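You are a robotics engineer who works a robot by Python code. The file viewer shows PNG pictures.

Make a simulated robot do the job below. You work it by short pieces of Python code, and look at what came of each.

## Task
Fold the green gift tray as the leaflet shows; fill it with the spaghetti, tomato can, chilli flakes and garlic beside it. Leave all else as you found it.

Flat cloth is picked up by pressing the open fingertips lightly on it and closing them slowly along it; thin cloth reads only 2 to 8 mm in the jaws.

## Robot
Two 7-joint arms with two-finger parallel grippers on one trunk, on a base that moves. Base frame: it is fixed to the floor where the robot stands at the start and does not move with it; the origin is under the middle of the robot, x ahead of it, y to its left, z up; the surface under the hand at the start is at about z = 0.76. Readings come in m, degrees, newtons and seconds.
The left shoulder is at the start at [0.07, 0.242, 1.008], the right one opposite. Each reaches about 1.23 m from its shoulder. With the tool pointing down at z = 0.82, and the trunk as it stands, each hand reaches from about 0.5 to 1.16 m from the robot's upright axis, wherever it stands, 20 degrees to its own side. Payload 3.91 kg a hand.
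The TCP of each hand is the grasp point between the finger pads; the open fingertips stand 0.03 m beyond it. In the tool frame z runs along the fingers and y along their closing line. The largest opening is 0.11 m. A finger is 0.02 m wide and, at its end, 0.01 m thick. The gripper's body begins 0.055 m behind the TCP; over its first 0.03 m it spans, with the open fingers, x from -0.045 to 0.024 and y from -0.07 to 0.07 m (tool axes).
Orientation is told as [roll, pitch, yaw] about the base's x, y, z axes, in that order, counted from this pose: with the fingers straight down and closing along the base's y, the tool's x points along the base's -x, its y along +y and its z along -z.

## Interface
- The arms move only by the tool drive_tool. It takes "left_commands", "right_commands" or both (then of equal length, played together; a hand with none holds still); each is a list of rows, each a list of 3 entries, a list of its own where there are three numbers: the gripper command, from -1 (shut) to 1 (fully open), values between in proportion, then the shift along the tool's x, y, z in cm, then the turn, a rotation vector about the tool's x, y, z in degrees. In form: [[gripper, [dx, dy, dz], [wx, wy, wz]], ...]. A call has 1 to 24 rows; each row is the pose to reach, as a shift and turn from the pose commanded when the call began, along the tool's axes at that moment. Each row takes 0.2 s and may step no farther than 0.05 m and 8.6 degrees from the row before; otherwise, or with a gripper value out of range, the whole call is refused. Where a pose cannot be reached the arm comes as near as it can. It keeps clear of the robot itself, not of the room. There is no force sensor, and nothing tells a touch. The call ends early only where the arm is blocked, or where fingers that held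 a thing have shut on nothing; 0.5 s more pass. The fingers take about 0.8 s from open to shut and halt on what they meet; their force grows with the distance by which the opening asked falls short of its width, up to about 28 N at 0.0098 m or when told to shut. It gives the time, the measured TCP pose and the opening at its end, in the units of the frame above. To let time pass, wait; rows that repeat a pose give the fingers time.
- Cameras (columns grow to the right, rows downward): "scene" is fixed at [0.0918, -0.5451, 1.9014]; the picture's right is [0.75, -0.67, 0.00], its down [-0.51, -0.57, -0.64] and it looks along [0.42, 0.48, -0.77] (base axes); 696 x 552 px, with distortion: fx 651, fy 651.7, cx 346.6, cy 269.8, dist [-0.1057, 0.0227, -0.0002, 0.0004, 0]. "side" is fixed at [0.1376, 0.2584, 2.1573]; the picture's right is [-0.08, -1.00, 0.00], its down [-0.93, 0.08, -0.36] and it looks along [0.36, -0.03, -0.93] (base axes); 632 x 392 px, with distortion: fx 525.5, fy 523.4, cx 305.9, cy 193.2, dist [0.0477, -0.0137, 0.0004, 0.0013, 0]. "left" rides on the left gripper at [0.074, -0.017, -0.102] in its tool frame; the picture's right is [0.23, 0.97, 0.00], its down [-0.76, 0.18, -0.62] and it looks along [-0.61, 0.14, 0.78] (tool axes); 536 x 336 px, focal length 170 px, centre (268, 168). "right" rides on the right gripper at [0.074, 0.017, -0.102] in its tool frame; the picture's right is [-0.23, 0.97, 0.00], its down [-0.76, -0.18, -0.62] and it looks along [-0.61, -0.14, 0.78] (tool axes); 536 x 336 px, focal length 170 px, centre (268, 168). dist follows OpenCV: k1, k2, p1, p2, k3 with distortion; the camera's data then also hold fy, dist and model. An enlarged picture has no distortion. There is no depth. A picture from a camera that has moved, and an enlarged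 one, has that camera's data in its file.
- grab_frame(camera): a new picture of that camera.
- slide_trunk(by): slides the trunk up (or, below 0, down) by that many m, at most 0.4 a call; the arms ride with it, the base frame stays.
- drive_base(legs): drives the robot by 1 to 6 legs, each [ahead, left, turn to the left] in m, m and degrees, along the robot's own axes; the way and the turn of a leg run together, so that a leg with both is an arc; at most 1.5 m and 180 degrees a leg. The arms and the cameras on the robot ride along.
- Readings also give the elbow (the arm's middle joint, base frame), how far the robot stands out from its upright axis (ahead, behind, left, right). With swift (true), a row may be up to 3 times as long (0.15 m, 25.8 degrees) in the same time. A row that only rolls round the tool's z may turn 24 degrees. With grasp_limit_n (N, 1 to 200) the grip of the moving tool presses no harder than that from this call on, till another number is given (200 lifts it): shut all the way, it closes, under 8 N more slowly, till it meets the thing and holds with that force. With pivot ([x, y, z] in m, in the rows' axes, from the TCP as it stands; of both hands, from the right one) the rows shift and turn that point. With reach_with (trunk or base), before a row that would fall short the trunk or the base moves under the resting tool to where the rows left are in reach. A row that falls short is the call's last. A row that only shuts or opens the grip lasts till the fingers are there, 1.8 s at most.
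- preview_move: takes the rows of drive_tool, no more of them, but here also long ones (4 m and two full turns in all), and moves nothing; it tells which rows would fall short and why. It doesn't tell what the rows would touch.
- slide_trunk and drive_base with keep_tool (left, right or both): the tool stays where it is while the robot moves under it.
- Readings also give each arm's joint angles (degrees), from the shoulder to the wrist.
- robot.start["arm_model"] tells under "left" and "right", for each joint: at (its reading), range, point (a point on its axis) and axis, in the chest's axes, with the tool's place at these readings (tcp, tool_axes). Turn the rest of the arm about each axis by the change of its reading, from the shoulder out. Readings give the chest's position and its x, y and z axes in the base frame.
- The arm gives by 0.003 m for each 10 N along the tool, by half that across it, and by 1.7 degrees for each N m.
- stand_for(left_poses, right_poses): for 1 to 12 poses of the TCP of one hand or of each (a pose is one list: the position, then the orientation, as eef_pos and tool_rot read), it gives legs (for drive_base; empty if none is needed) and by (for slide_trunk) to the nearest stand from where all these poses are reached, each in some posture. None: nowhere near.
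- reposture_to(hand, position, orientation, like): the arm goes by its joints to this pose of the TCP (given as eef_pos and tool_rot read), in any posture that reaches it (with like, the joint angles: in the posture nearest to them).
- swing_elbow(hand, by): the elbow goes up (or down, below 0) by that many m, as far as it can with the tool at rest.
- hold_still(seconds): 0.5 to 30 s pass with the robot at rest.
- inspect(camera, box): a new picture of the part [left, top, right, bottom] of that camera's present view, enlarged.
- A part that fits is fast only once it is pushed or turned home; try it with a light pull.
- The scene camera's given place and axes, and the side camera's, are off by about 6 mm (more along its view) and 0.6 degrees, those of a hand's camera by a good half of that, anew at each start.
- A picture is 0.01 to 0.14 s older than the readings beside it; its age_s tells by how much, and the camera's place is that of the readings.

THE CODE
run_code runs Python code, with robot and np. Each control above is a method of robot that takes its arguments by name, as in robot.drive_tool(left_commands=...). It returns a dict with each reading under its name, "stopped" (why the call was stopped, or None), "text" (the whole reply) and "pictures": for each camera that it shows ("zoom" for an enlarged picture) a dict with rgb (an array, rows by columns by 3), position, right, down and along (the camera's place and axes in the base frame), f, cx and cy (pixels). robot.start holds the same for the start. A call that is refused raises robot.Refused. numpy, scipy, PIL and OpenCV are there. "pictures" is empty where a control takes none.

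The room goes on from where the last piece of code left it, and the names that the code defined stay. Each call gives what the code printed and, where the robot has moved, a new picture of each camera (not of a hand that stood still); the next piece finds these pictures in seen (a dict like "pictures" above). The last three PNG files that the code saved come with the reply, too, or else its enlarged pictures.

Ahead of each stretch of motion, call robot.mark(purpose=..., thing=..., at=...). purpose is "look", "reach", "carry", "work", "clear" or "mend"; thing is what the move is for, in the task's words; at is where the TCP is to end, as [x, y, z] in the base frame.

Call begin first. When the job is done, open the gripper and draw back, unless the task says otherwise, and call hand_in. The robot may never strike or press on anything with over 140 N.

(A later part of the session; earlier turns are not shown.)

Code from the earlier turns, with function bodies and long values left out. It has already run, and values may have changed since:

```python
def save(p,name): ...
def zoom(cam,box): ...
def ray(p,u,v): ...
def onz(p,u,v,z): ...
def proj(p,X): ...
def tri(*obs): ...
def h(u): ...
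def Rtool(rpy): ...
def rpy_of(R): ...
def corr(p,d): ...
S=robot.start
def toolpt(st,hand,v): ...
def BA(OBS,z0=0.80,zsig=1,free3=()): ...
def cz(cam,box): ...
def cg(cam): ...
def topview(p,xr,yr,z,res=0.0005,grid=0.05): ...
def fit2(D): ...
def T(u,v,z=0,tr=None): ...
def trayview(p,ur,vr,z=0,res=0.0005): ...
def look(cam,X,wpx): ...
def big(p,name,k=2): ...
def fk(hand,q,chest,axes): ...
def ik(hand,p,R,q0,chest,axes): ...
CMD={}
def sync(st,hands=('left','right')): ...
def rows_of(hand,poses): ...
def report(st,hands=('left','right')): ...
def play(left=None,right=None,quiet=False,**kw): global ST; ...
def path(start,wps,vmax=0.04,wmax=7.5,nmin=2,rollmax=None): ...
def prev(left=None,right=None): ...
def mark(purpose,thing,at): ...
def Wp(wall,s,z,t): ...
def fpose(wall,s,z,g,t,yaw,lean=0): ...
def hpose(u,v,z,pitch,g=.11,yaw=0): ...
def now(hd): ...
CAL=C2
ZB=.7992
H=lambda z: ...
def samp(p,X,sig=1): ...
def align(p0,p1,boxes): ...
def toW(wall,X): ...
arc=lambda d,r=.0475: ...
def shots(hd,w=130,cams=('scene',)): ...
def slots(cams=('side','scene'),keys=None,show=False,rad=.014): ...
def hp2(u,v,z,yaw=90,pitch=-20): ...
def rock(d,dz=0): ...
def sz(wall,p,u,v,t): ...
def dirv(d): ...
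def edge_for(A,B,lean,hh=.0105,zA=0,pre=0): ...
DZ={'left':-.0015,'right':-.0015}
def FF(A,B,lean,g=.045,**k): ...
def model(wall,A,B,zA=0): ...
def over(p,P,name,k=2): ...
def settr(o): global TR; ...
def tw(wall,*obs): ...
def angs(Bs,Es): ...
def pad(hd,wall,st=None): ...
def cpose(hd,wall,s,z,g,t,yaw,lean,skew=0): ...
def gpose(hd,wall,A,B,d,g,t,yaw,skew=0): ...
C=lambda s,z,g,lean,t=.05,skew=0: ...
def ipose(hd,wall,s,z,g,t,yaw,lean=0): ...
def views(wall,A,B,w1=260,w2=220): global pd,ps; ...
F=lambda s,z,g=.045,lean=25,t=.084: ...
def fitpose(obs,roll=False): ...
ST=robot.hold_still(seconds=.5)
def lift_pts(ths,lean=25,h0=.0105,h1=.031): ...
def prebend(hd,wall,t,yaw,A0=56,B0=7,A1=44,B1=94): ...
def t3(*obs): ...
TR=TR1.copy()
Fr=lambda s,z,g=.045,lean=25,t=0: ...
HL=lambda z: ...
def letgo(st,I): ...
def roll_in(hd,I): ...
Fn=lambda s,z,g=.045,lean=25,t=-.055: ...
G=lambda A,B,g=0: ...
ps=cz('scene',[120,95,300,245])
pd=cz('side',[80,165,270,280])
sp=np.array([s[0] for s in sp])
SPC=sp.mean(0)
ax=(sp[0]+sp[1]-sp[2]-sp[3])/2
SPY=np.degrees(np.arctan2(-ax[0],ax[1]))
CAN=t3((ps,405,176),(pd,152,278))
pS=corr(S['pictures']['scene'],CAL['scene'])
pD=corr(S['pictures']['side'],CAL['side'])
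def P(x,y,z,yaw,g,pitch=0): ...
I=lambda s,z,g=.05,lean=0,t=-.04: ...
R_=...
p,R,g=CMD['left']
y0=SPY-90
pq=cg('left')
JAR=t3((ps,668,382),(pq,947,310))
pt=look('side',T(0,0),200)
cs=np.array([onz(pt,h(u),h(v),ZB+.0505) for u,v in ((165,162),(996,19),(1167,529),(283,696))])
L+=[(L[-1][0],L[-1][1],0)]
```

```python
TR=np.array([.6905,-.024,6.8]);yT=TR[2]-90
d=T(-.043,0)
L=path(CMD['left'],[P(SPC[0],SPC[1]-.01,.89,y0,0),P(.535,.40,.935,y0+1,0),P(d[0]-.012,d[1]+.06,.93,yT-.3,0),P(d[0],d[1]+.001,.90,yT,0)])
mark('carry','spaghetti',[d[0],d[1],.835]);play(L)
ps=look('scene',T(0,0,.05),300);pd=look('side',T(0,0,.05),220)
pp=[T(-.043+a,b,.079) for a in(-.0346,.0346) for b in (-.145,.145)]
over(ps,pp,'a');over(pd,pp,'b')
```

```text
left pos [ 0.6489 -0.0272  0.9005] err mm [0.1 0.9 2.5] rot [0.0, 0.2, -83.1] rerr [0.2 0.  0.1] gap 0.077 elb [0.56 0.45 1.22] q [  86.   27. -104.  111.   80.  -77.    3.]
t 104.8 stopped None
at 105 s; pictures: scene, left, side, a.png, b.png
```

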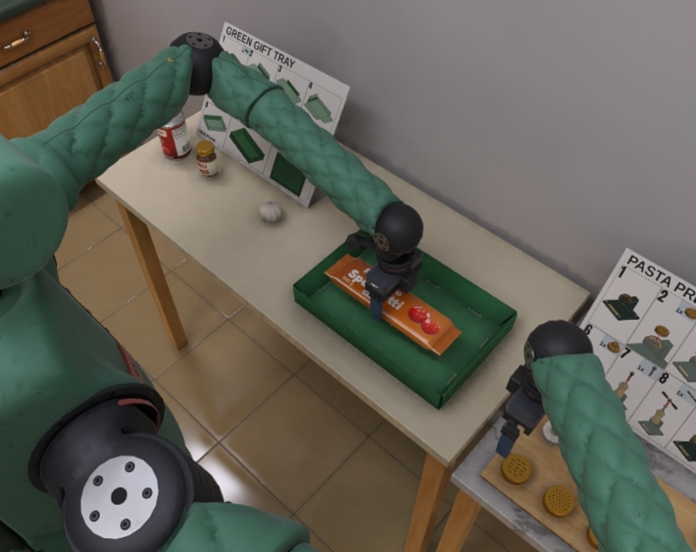

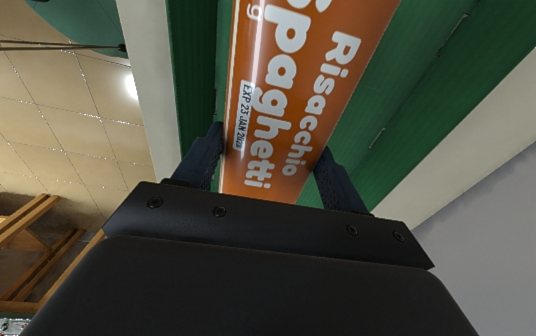

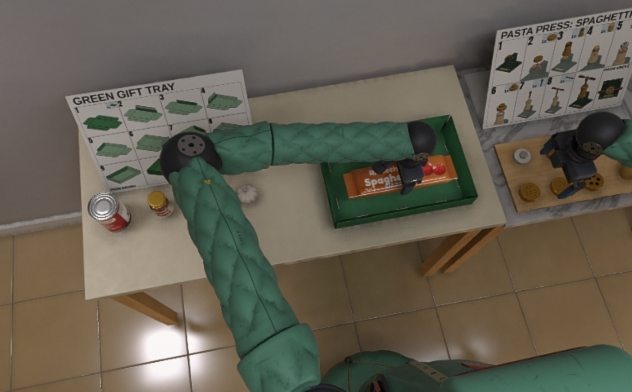

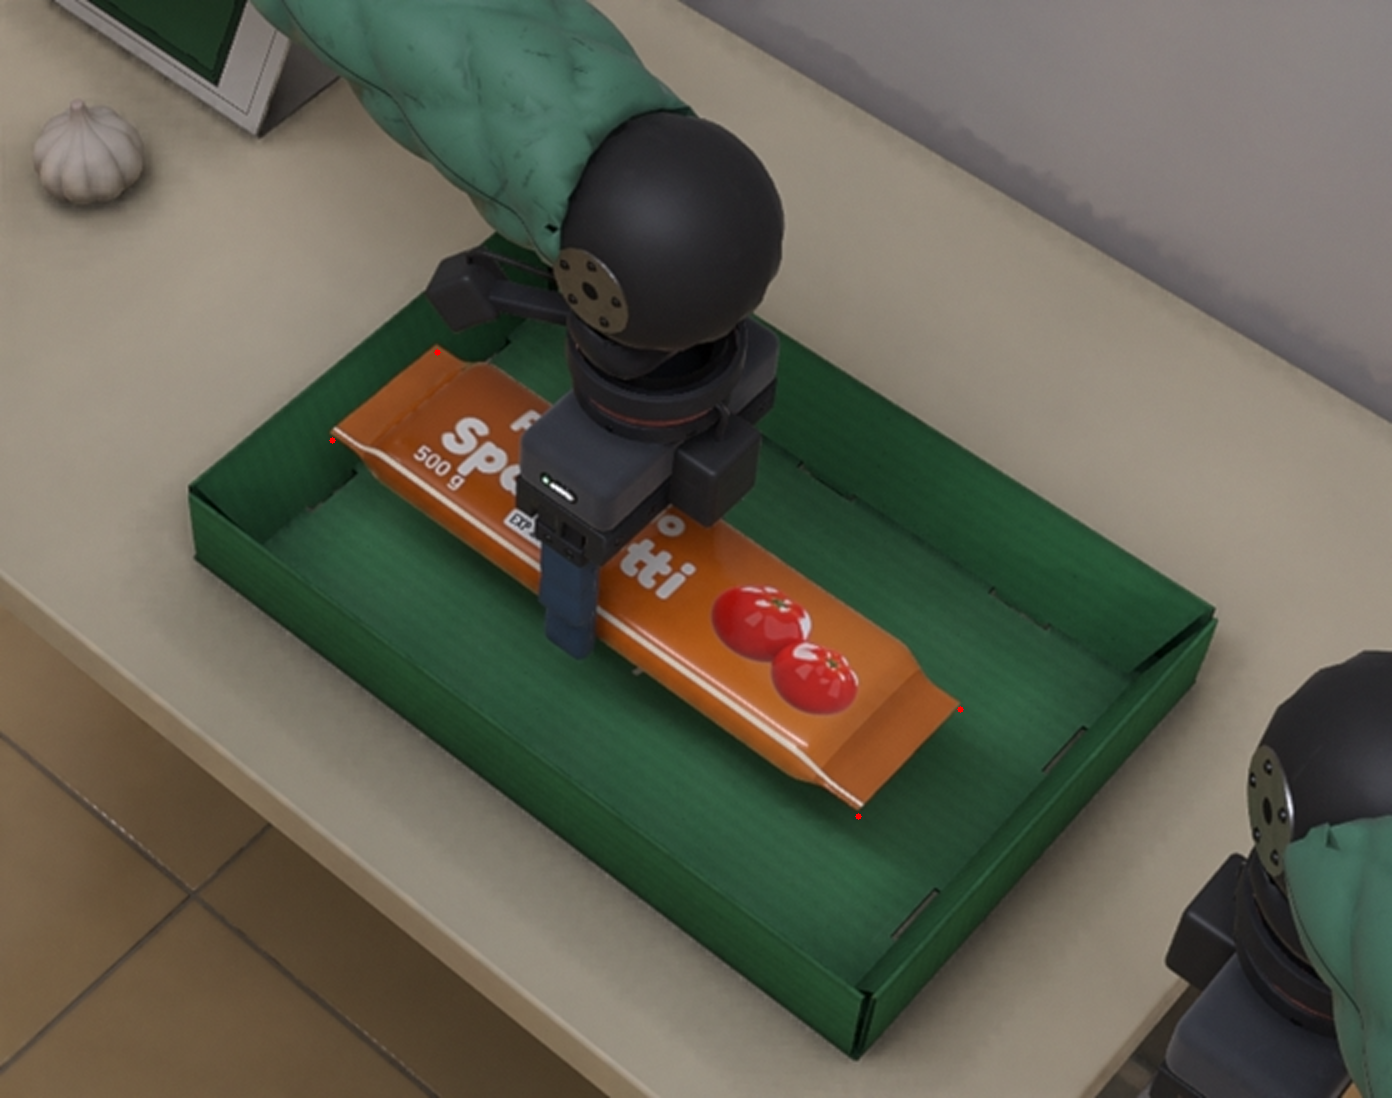

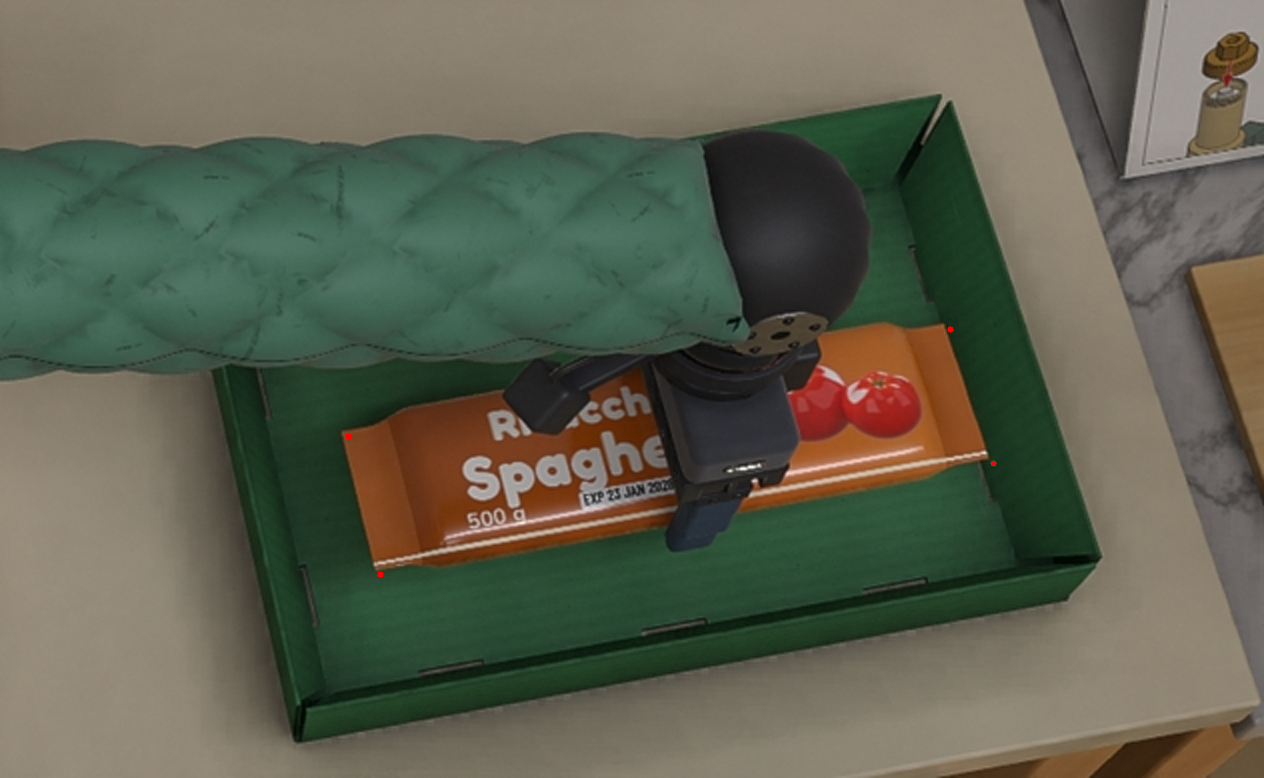

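```python
L=path(CMD['left'],[P(d[0]-.002,d[1],.8345,yT,0)],nmin=5)
mark('carry','spaghetti',L[-1][0]);play(L)
mark('clear','spaghetti',L[-1][0]);play([(L[-1][0],L[-1][1],.092)],quiet=True)
c=CAN[0];yC=-80
L=path(CMD['left'],[P(d[0]-.002,d[1]+.004,.885,yT,.092),P(.635,.14,.95,yT,.098),P(c[0],c[1]-.07,.975,yC,.105),P(c[0],c[1]+.001,.948,yC,.105)],vmax=.045)
prev(L)
mark('reach','tomato can',[c[0],c[1],.875]);play(L)
over(cg('left'),[c+.0375*np.array([np.cos(a),np.sin(a),0]) for a in np.arange(12)*np.pi/6],'a');big(look('side',T(0,0,.05),220),'b')
```

```text
left pos [ 0.6475 -0.0293  0.8348] err mm [ 0.7 -0.2  2.3] rot [0.1, 0.1, -83.1] rerr [ 0.1 -0.1  0.1] gap 0.077 elb [0.57 0.44 1.18] q [  82.   26. -106.  108.   76.  -74.    3.]
t 106.3 stopped None
every row is in reach
left pos [0.6127 0.7335 0.9465] err mm [-0.9  0.9  0.5] rot [0.1, 0.0, -80.2] rerr [ 0.  -0.1 -0.2] gap 0.1051 elb [0.12 0.78 1.25] q [  88.   89. -101.   99.   88.  -77.  -70.]
t 112.4 stopped None
at 112 s; pictures: scene, left, side, a.png, b.png
```

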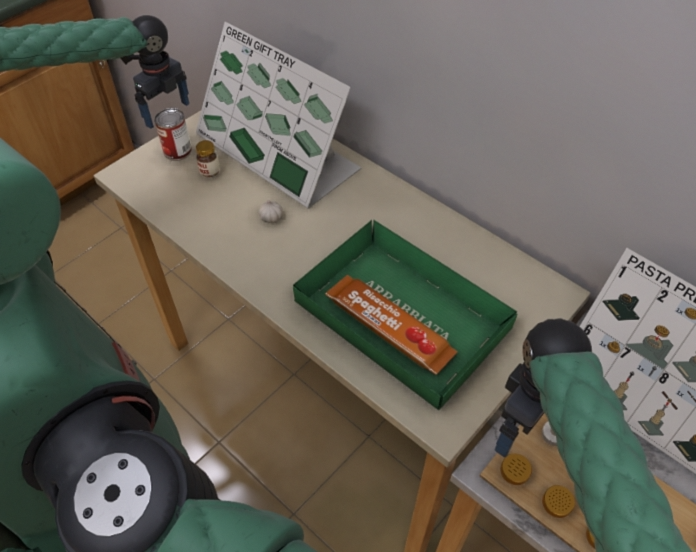

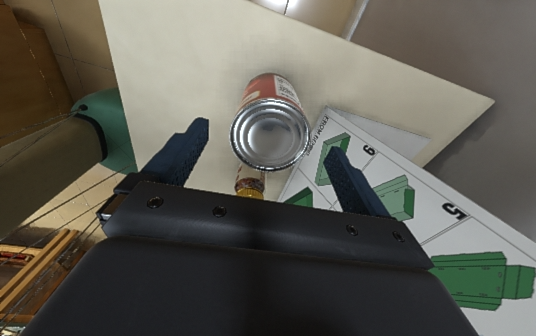

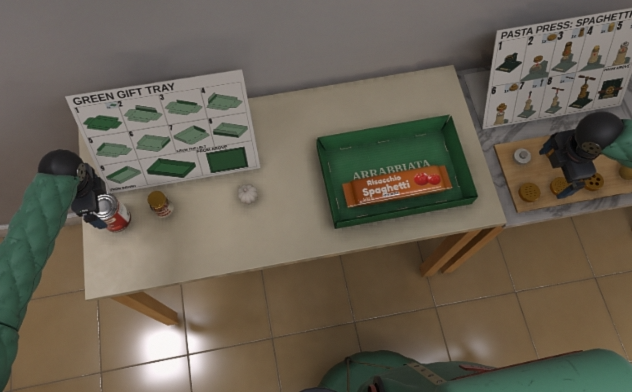

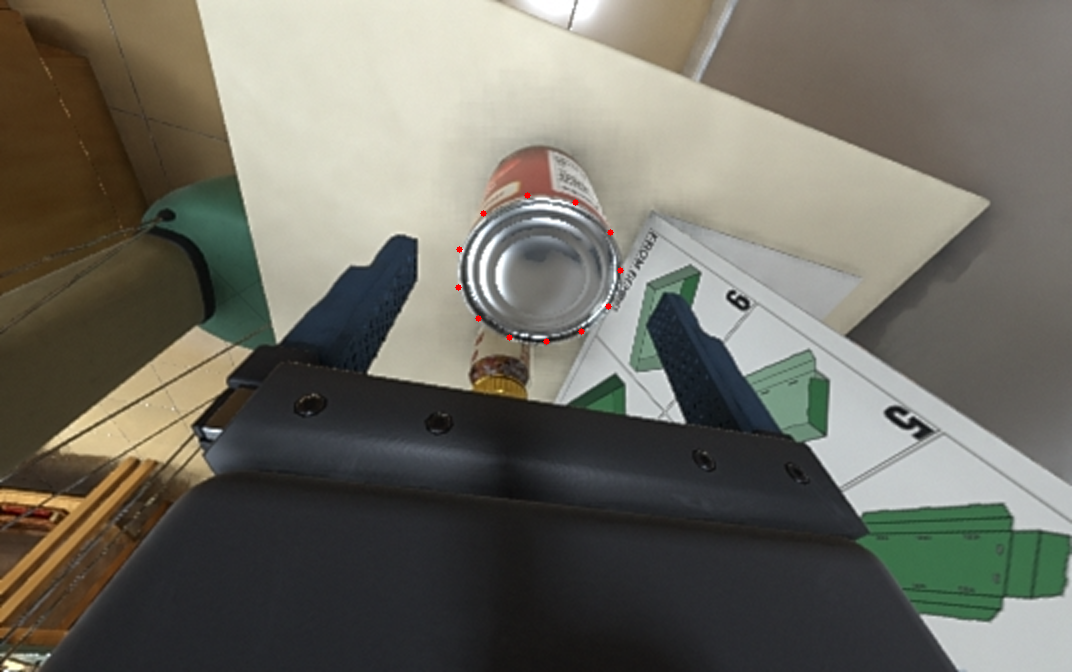

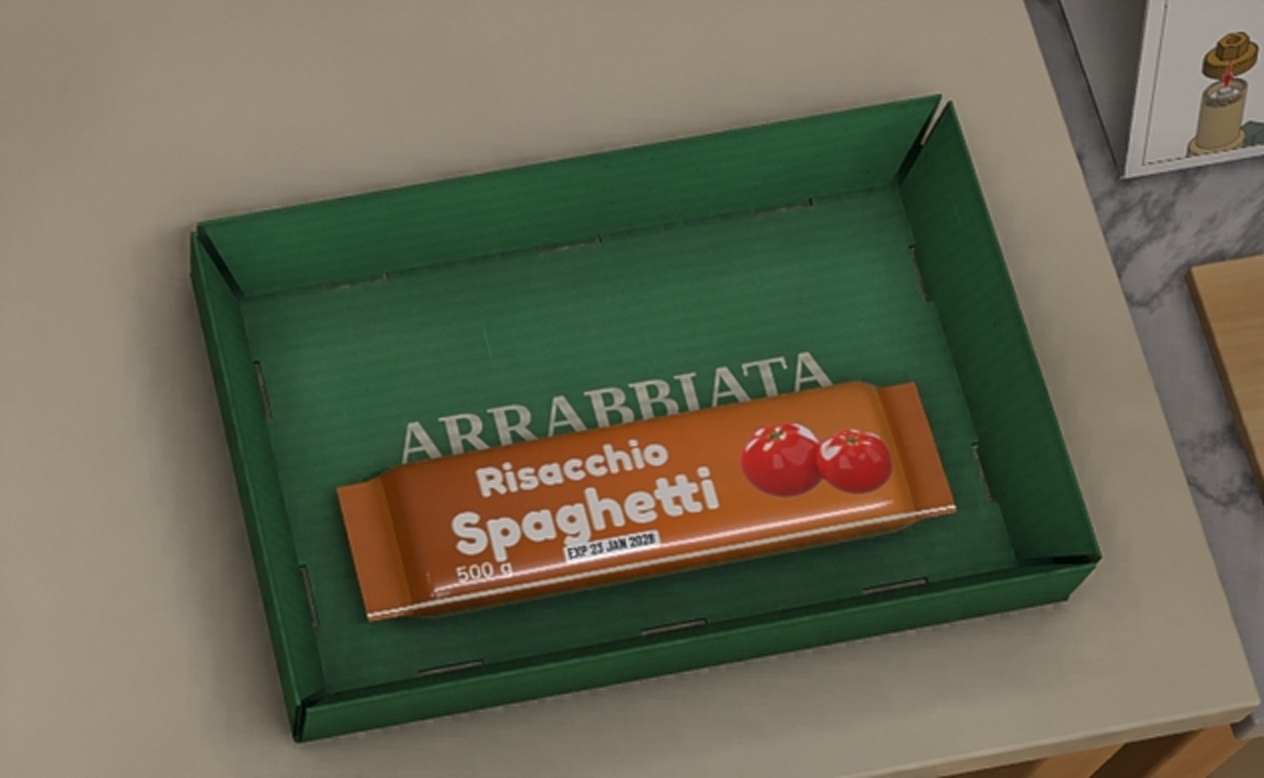

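```python
L=path(CMD['left'],[P(c[0]+.001,c[1],.878,yC,.105)],nmin=4);L+=[(L[-1][0],L[-1][1],0)]
mark('reach','tomato can',L[-1][0]);play(L,grasp_limit_n=24)
assert .069<ST['left_finger_gap']<.078
d=T(.049,-.09)
L=path(CMD['left'],[P(c[0],c[1]-.005,.95,yC,0),P(.615,.63,.995,yC,0),P(.68,.25,.995,-82,0),P(d[0]-.008,d[1]+.05,.97,yT,0),P(d[0],d[1],.925,yT,0)],vmax=.045)
prev(L)
mark('carry','tomato can',[d[0],d[1],.88]);play(L)
pp=[d+[0,0,.153]+.0375*np.array([np.cos(a),np.sin(a),0]) for a in np.arange(12)*np.pi/6]
over(look('scene',T(0,0,.05),300),pp,'a');big(cg('left'),'b')
pj=cz('side',[120,170,280,235]);big(pj,'c')
```

```text
left pos [0.6146 0.7308 0.876 ] err mm [ 0.  -0.8  0. ] rot [-0.1, 0.0, -80.2] rerr [-0.   0.1 -0.2] gap 0.0747 elb [0.14 0.78 1.25] q [  85.   86. -106.   96.   87.  -69.  -70.]
t 114.9 stopped None
every row is in reach
left pos [ 0.7502 -0.1095  0.926 ] err mm [-0.6 -1.9  3. ] rot [0.0, 0.0, -83.4] rerr [-0.   0.  -0.2] gap 0.0747 elb [0.59 0.37 1.17] q [ 80.  17. -92.  93.  80. -85.  -7.]
t 120.9 stopped None
at 121 s; pictures: scene, left, side, a.png, b.png, c.png
```

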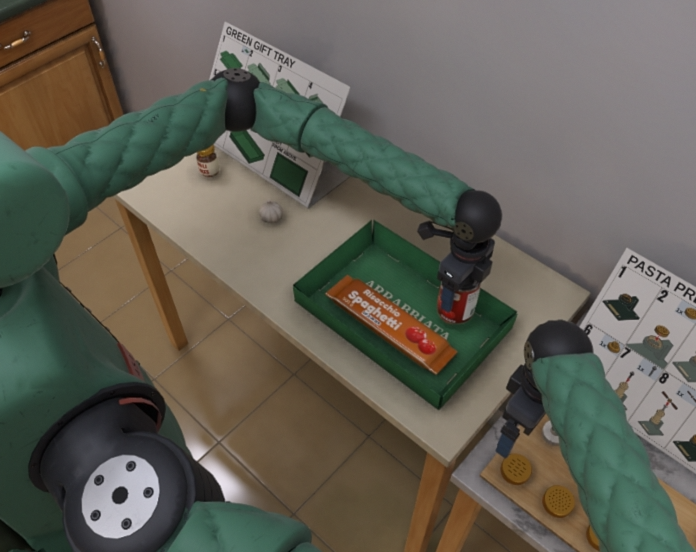

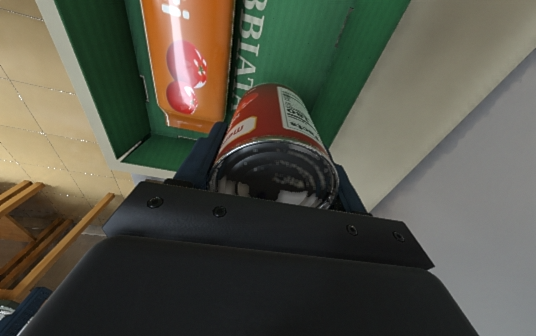

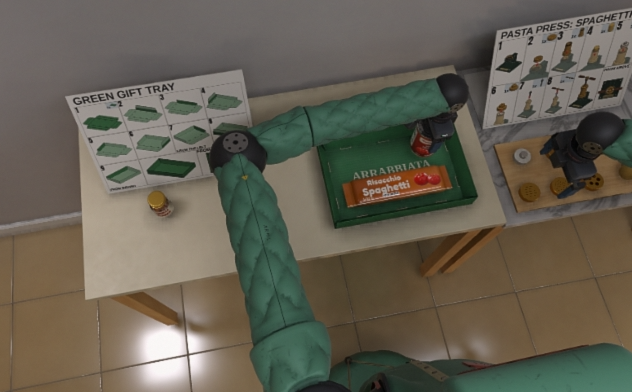

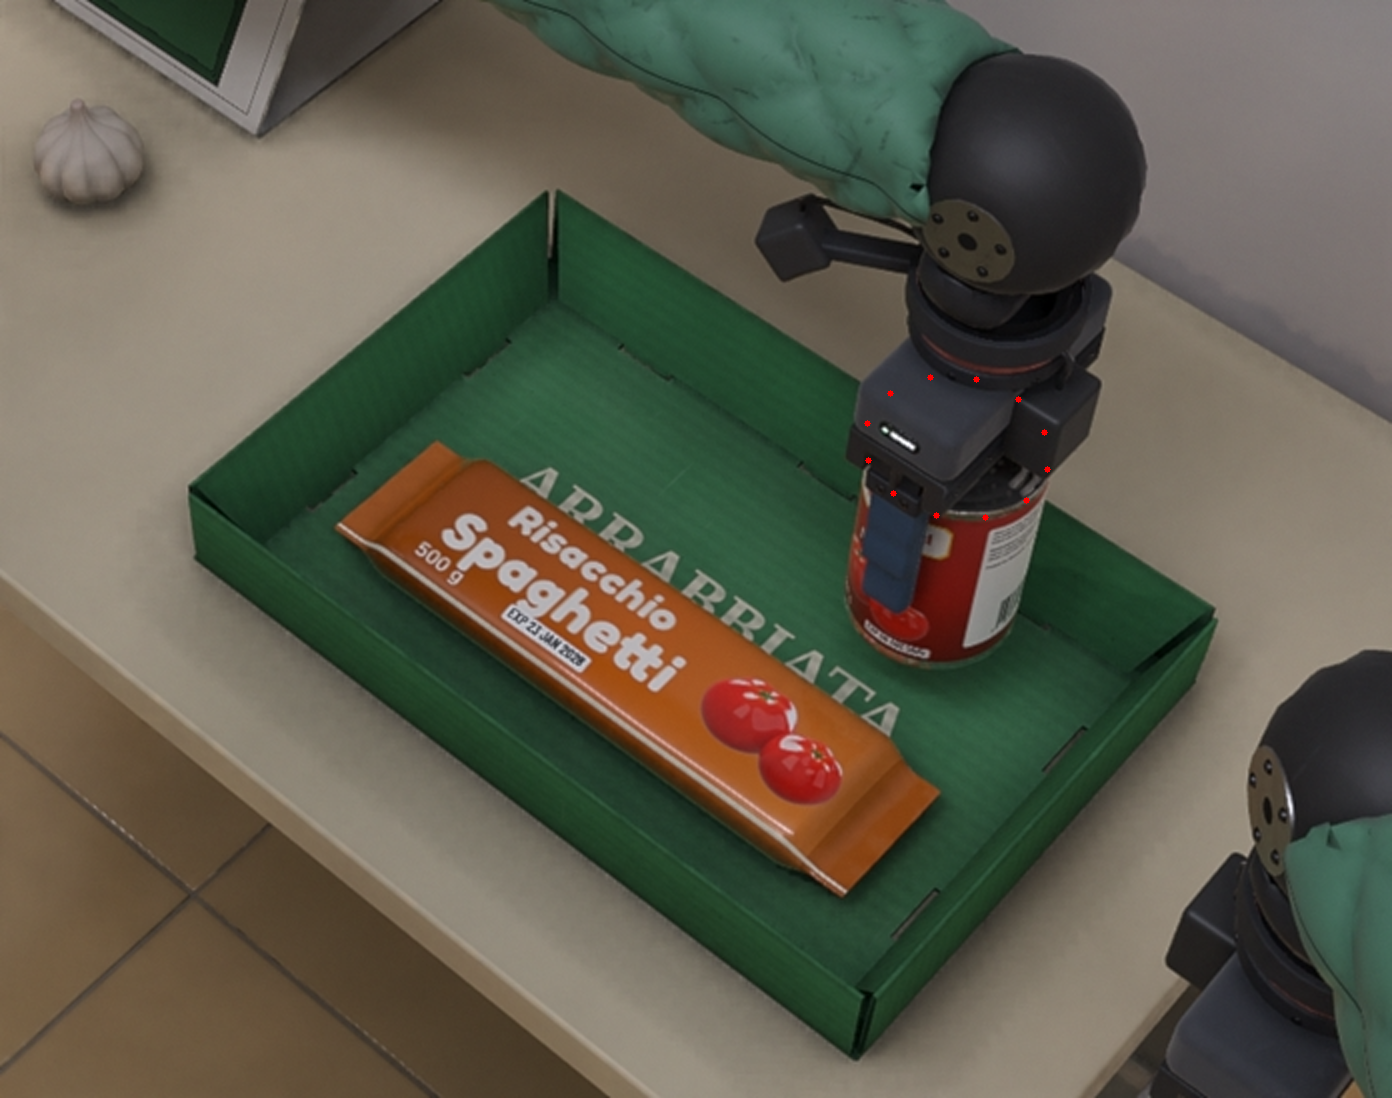

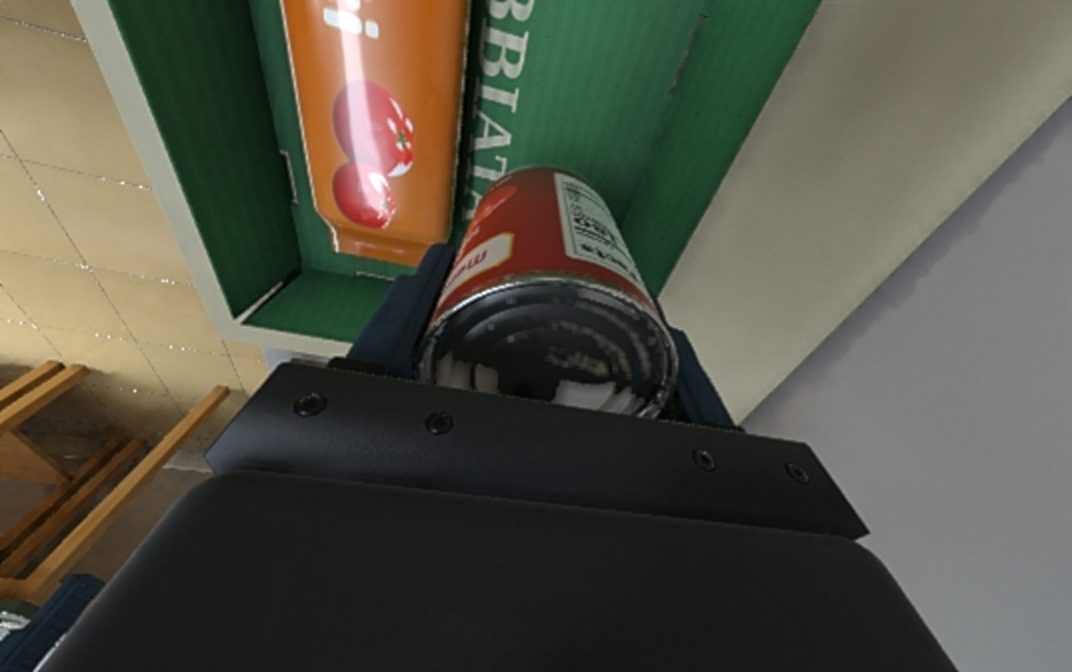

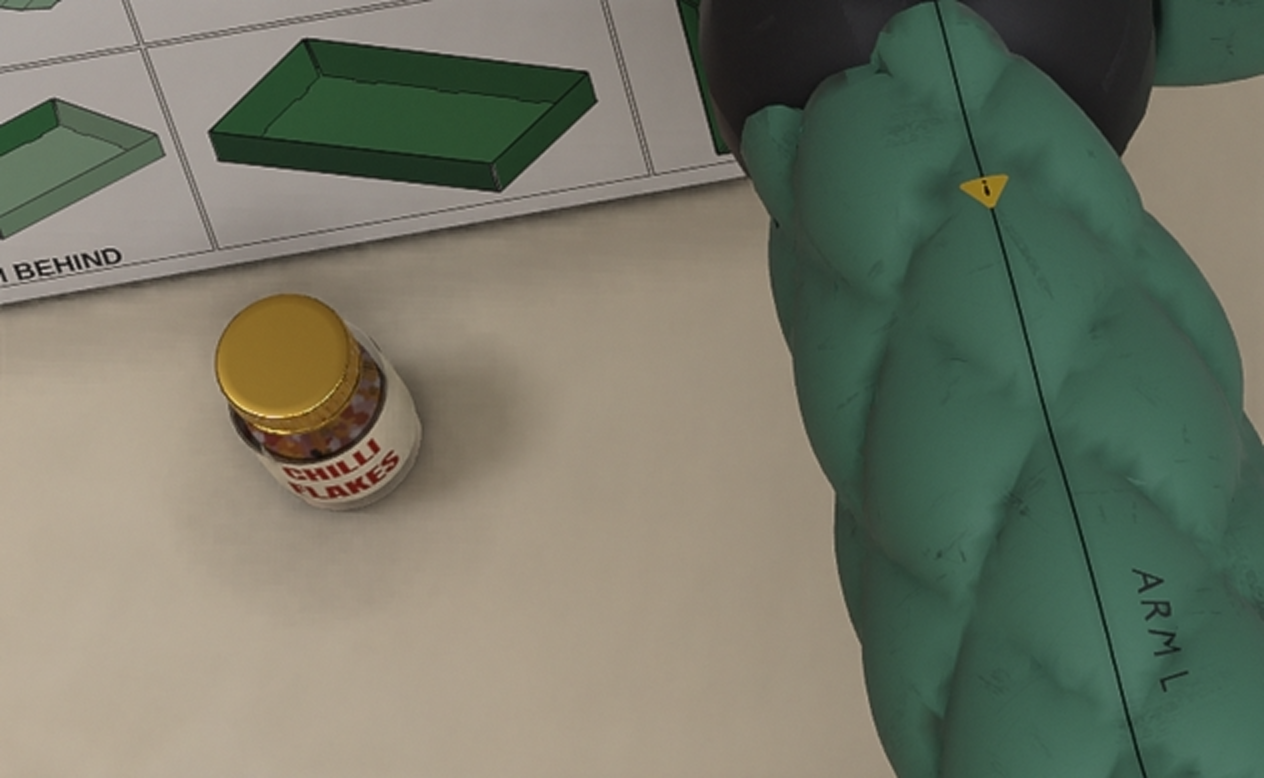

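```python
j=onz(pj,h(283),h(356),.881);print(j);j=(j+JAR[0])/2
L=path(CMD['left'],[P(d[0],d[1],.8775,yT,0)],nmin=4)
mark('carry','tomato can',L[-1][0]);play(L)
mark('clear','tomato can',L[-1][0]);play([(L[-1][0],L[-1][1],.096)],quiet=True)
e=T(.049,-.06)
L=path(CMD['left'],[P(e[0],e[1],.935,yT,.096),P(.70,.15,.955,yT,.09),P(j[0],j[1]-.06,.95,yT,.082),P(j[0],j[1]+.001,.922,yT,.082)],vmax=.045)
mark('reach','chilli flakes',[j[0],j[1],.85]);play(L)
over(cg('left'),[j+.0225*np.array([np.cos(a),np.sin(a),0]) for a in np.arange(12)*np.pi/6],'a');big(look('side',T(0,0,.05),220),'b')
```

```text
[0.6328 0.6075 0.881 ]
left pos [ 0.7496 -0.1096  0.8792] err mm [-1.2 -2.   3.7] rot [0.0, -0.1, -83.3] rerr [-0.1 -0.  -0.1] gap 0.0747 elb [0.58 0.36 1.15] q [ 78.  17. -94.  92.  77. -82.  -7.]
t 122.2 stopped None
left pos [0.6346 0.6102 0.9218] err mm [0.1 1.2 1.8] rot [-0.2, -0.2, -83.0] rerr [-0.2  0.2  0.2] gap 0.0819 elb [0.17 0.77 1.24] q [ 76.  83. -91. 106.  84. -76. -59.]
t 128.6 stopped None
at 129 s; pictures: scene, left, side, a.png, b.png
```

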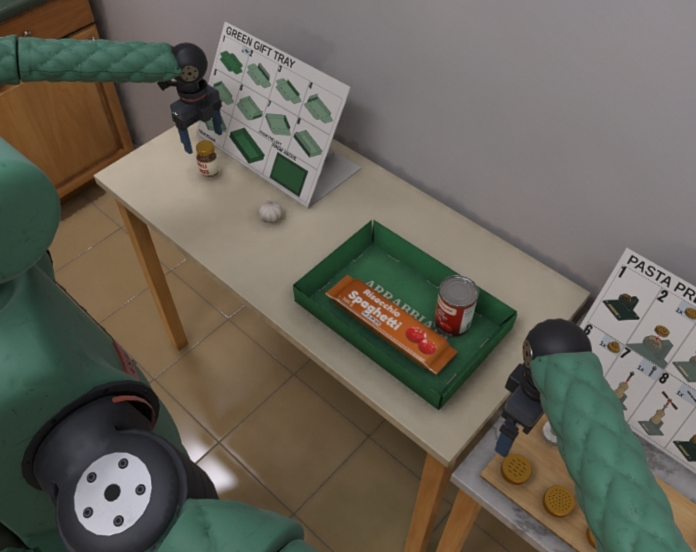

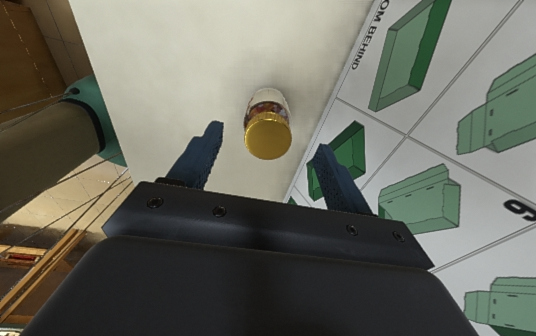

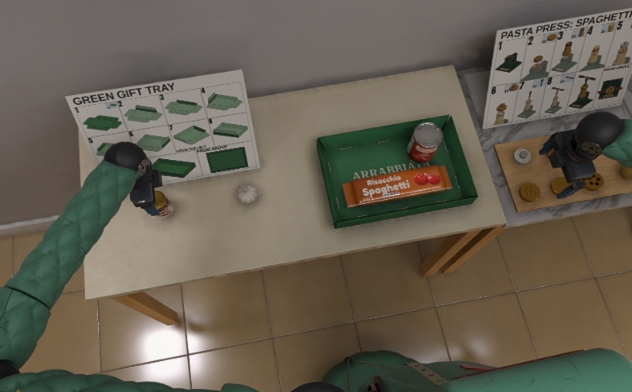

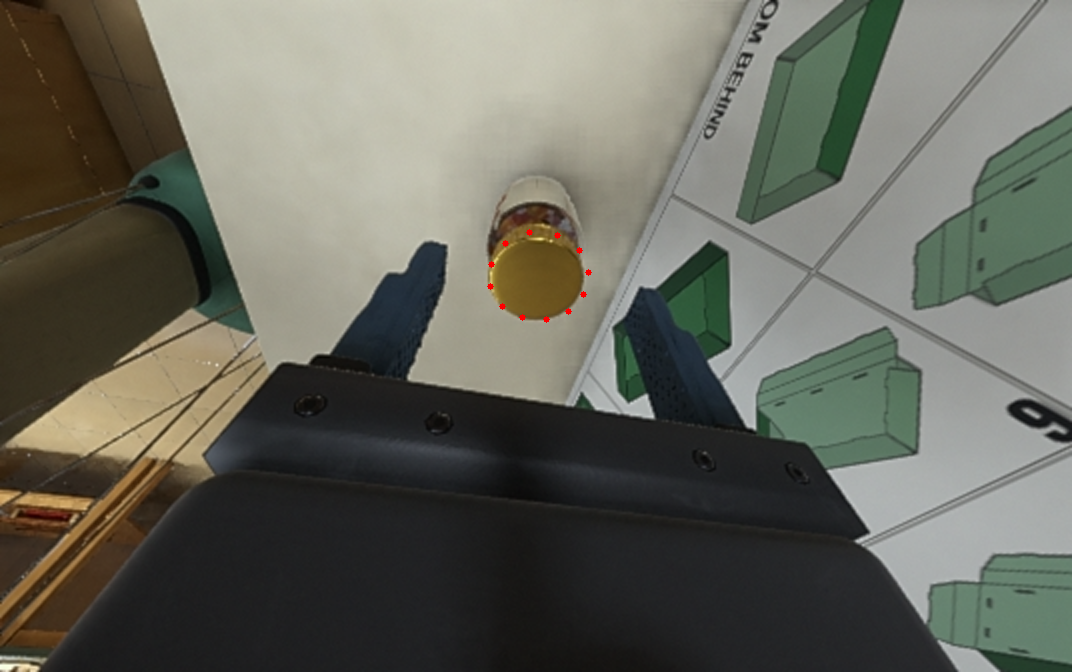

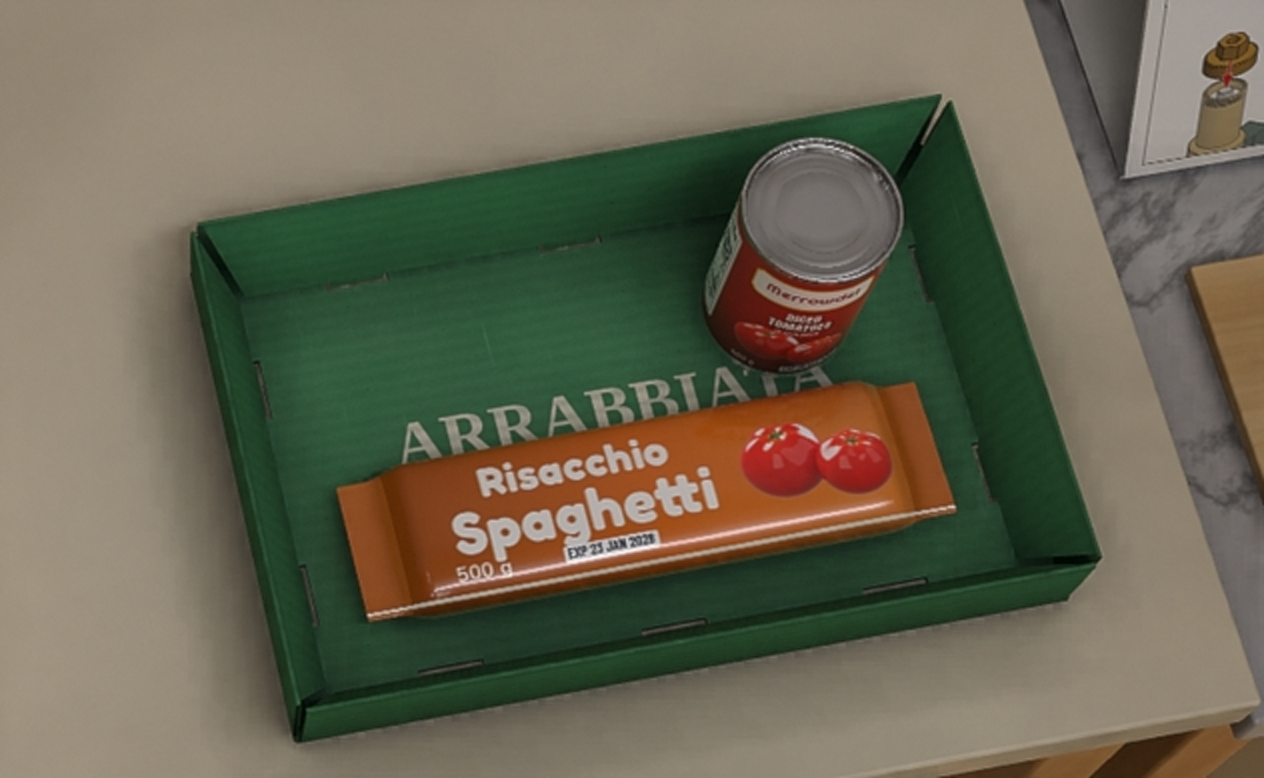

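```python
L=path(CMD['left'],[P(j[0]-.001,j[1]-.001,.852,yT,.082)],nmin=4);L+=[(L[-1][0],L[-1][1],0)]
mark('reach','chilli flakes',L[-1][0]);play(L,grasp_limit_n=14)
assert .046<ST['left_finger_gap']<.058
zj=ST['left_eef_pos'][2]
d=T(.05,.015)
L=path(CMD['left'],[P(j[0],j[1]-.012,.905,yT,0),P(.655,.40,.945,yT,0),P(d[0]-.012,d[1]+.07,.94,yT,0),P(d[0],d[1]+.001,.89,yT,0)],vmax=.045)
mark('carry','chilli flakes',[d[0],d[1],.854]);play(L)
big(look('scene',T(0,0,.05),300),'a');big(cg('left'),'b')
```

```text
left pos [0.6326 0.6073 0.8521] err mm [-0.9  0.3  2.1] rot [0.0, -0.3, -83.2] rerr [-0.3 -0.   0. ] gap 0.0513 elb [0.19 0.77 1.22] q [ 74.  81. -96. 104.  82. -69. -58.]
t 131.5 stopped None
left pos [ 0.7393 -0.0032  0.8907] err mm [-0.1 -1.   2.7] rot [0.0, -0.2, -83.2] rerr [-0.2 -0.  -0. ] gap 0.0513 elb [0.55 0.46 1.16] q [ 78.  28. -94. 100.  77. -82. -10.]
t 136.4 stopped None
at 136 s; pictures: scene, left, side, a.png, b.png
```

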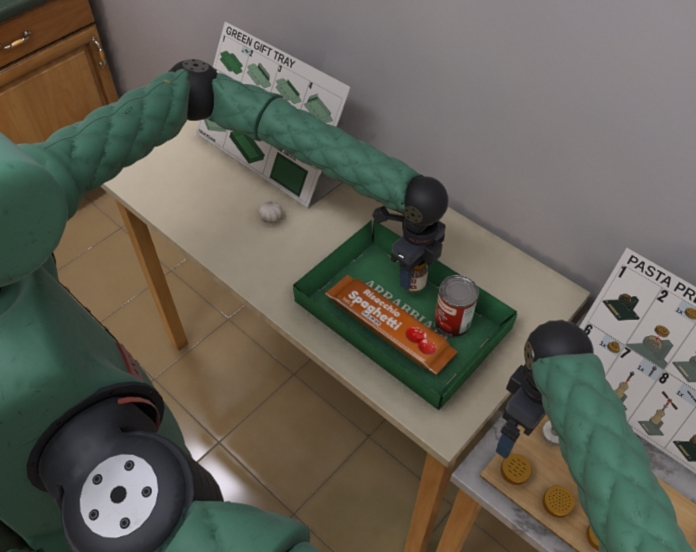

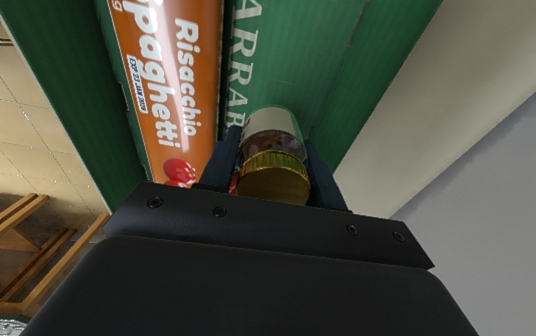

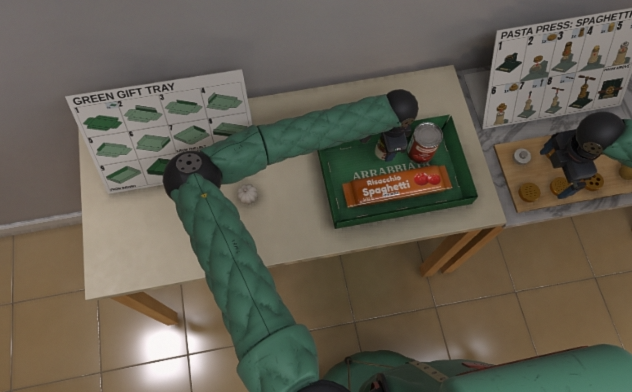

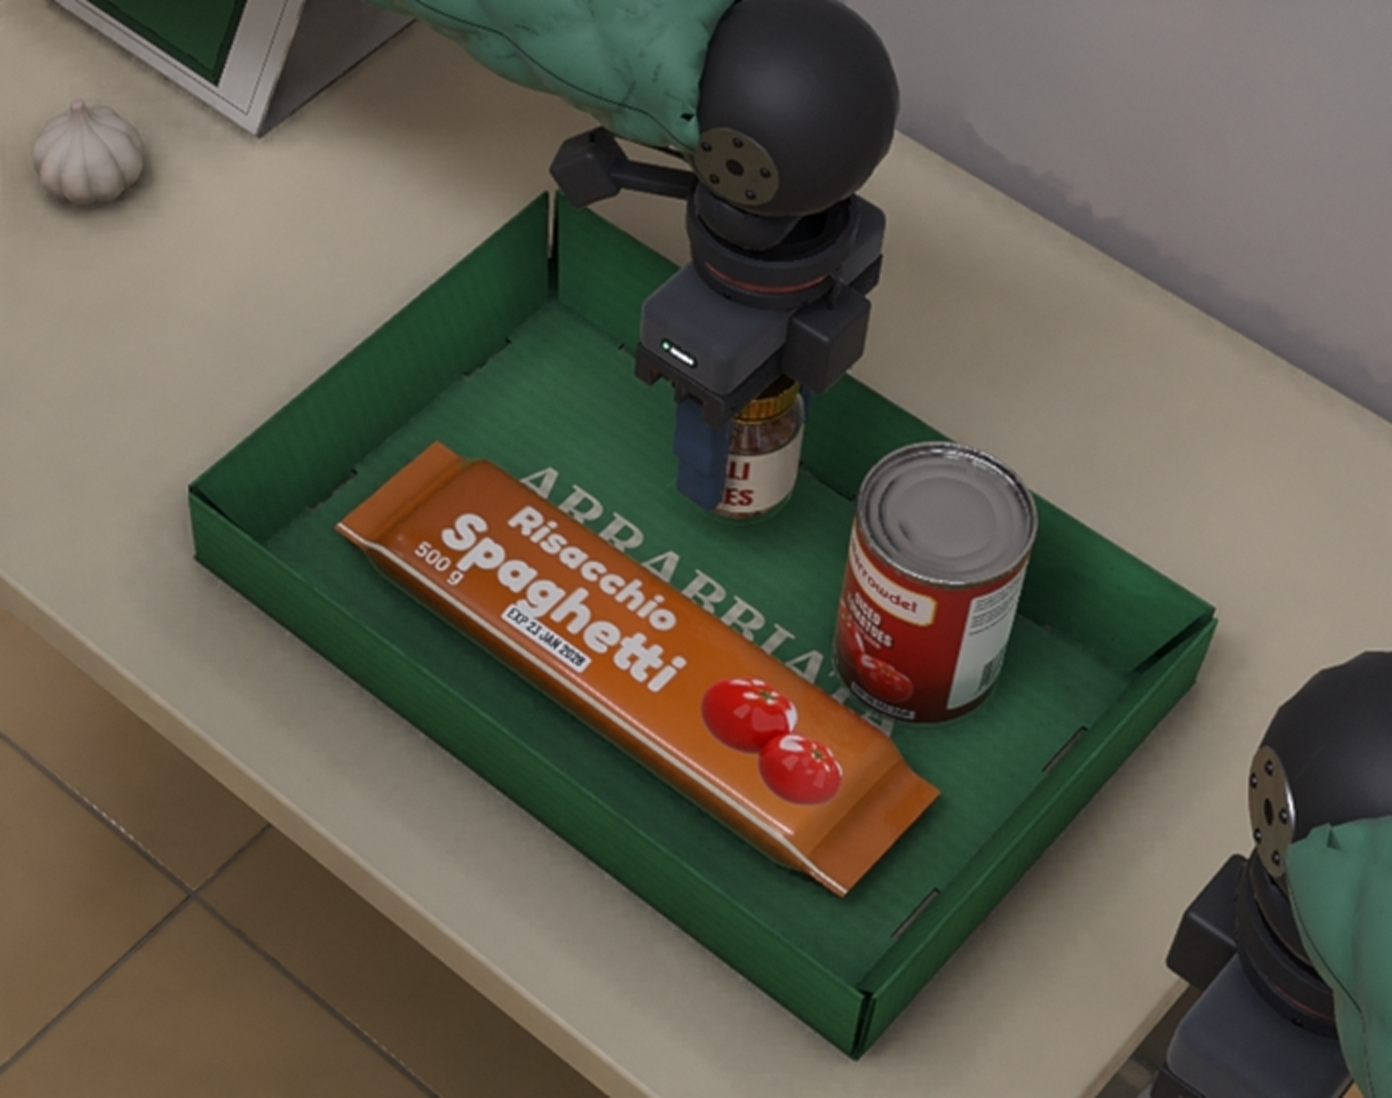

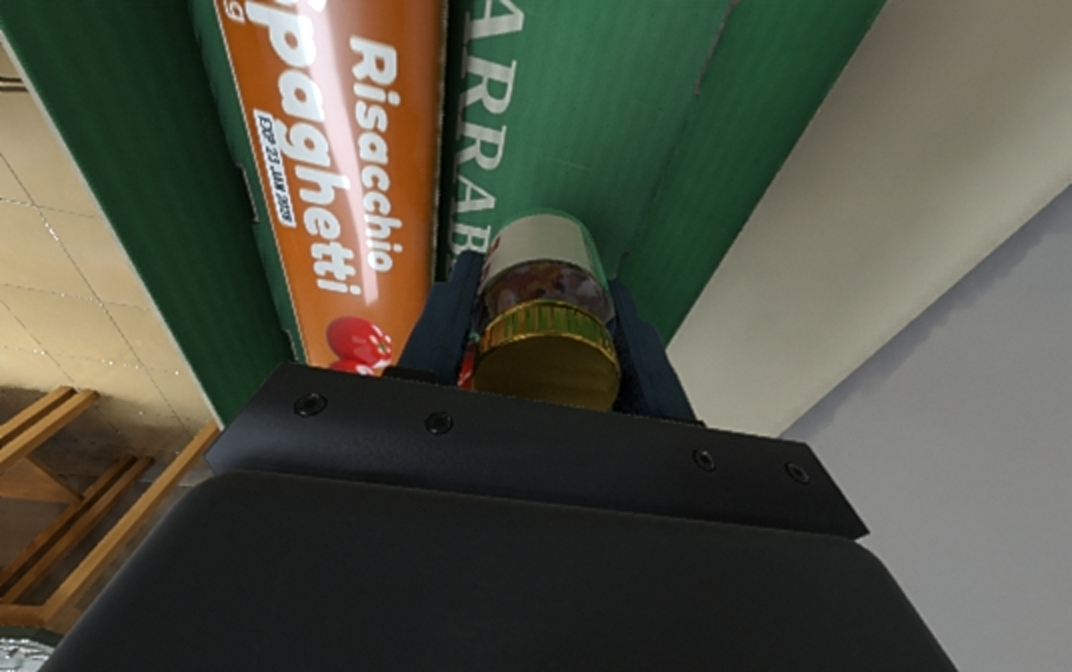

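```python
L=path(CMD['left'],[P(d[0],d[1],.853,yT,0)],nmin=4)
mark('carry','chilli flakes',L[-1][0]);play(L)
mark('clear','chilli flakes',L[-1][0]);play([(L[-1][0],L[-1][1],.076)],quiet=True)
gl=np.array([.6545,.3805,.815]);e=T(.05,.04)
L=path(CMD['left'],[P(e[0],e[1],.905,yT,.076),P(.685,.20,.922,yT,.08),P(gl[0],gl[1]-.03,.91,yT,.08),P(gl[0],gl[1],.878,yT,.08)],vmax=.045)
mark('reach','garlic',[gl[0],gl[1],.834]);play(L)
over(cg('left'),[gl+.0275*np.array([np.cos(a),np.sin(a),0]) for a in np.arange(12)*np.pi/6],'a');big(look('side',T(0,0,.05),220),'b')
```

```text
left pos [ 0.739  -0.0041  0.8547] err mm [-0.4 -0.9  3.7] rot [0.0, -0.2, -83.2] rerr [-0.2 -0.  -0. ] gap 0.0513 elb [0.55 0.46 1.14] q [ 76.  27. -95.  99.  75. -81. -10.]
t 137.5 stopped None
left pos [0.6526 0.3795 0.8775] err mm [-2.9 -1.   1.5] rot [-0.1, -0.1, -83.1] rerr [-0.1  0.1  0.1] gap 0.0791 elb [0.31 0.72 1.2 ] q [ 76.  67. -96. 115.  77. -76. -33.]
t 141.8 stopped None
at 142 s; pictures: scene, left, side, a.png, b.png
```

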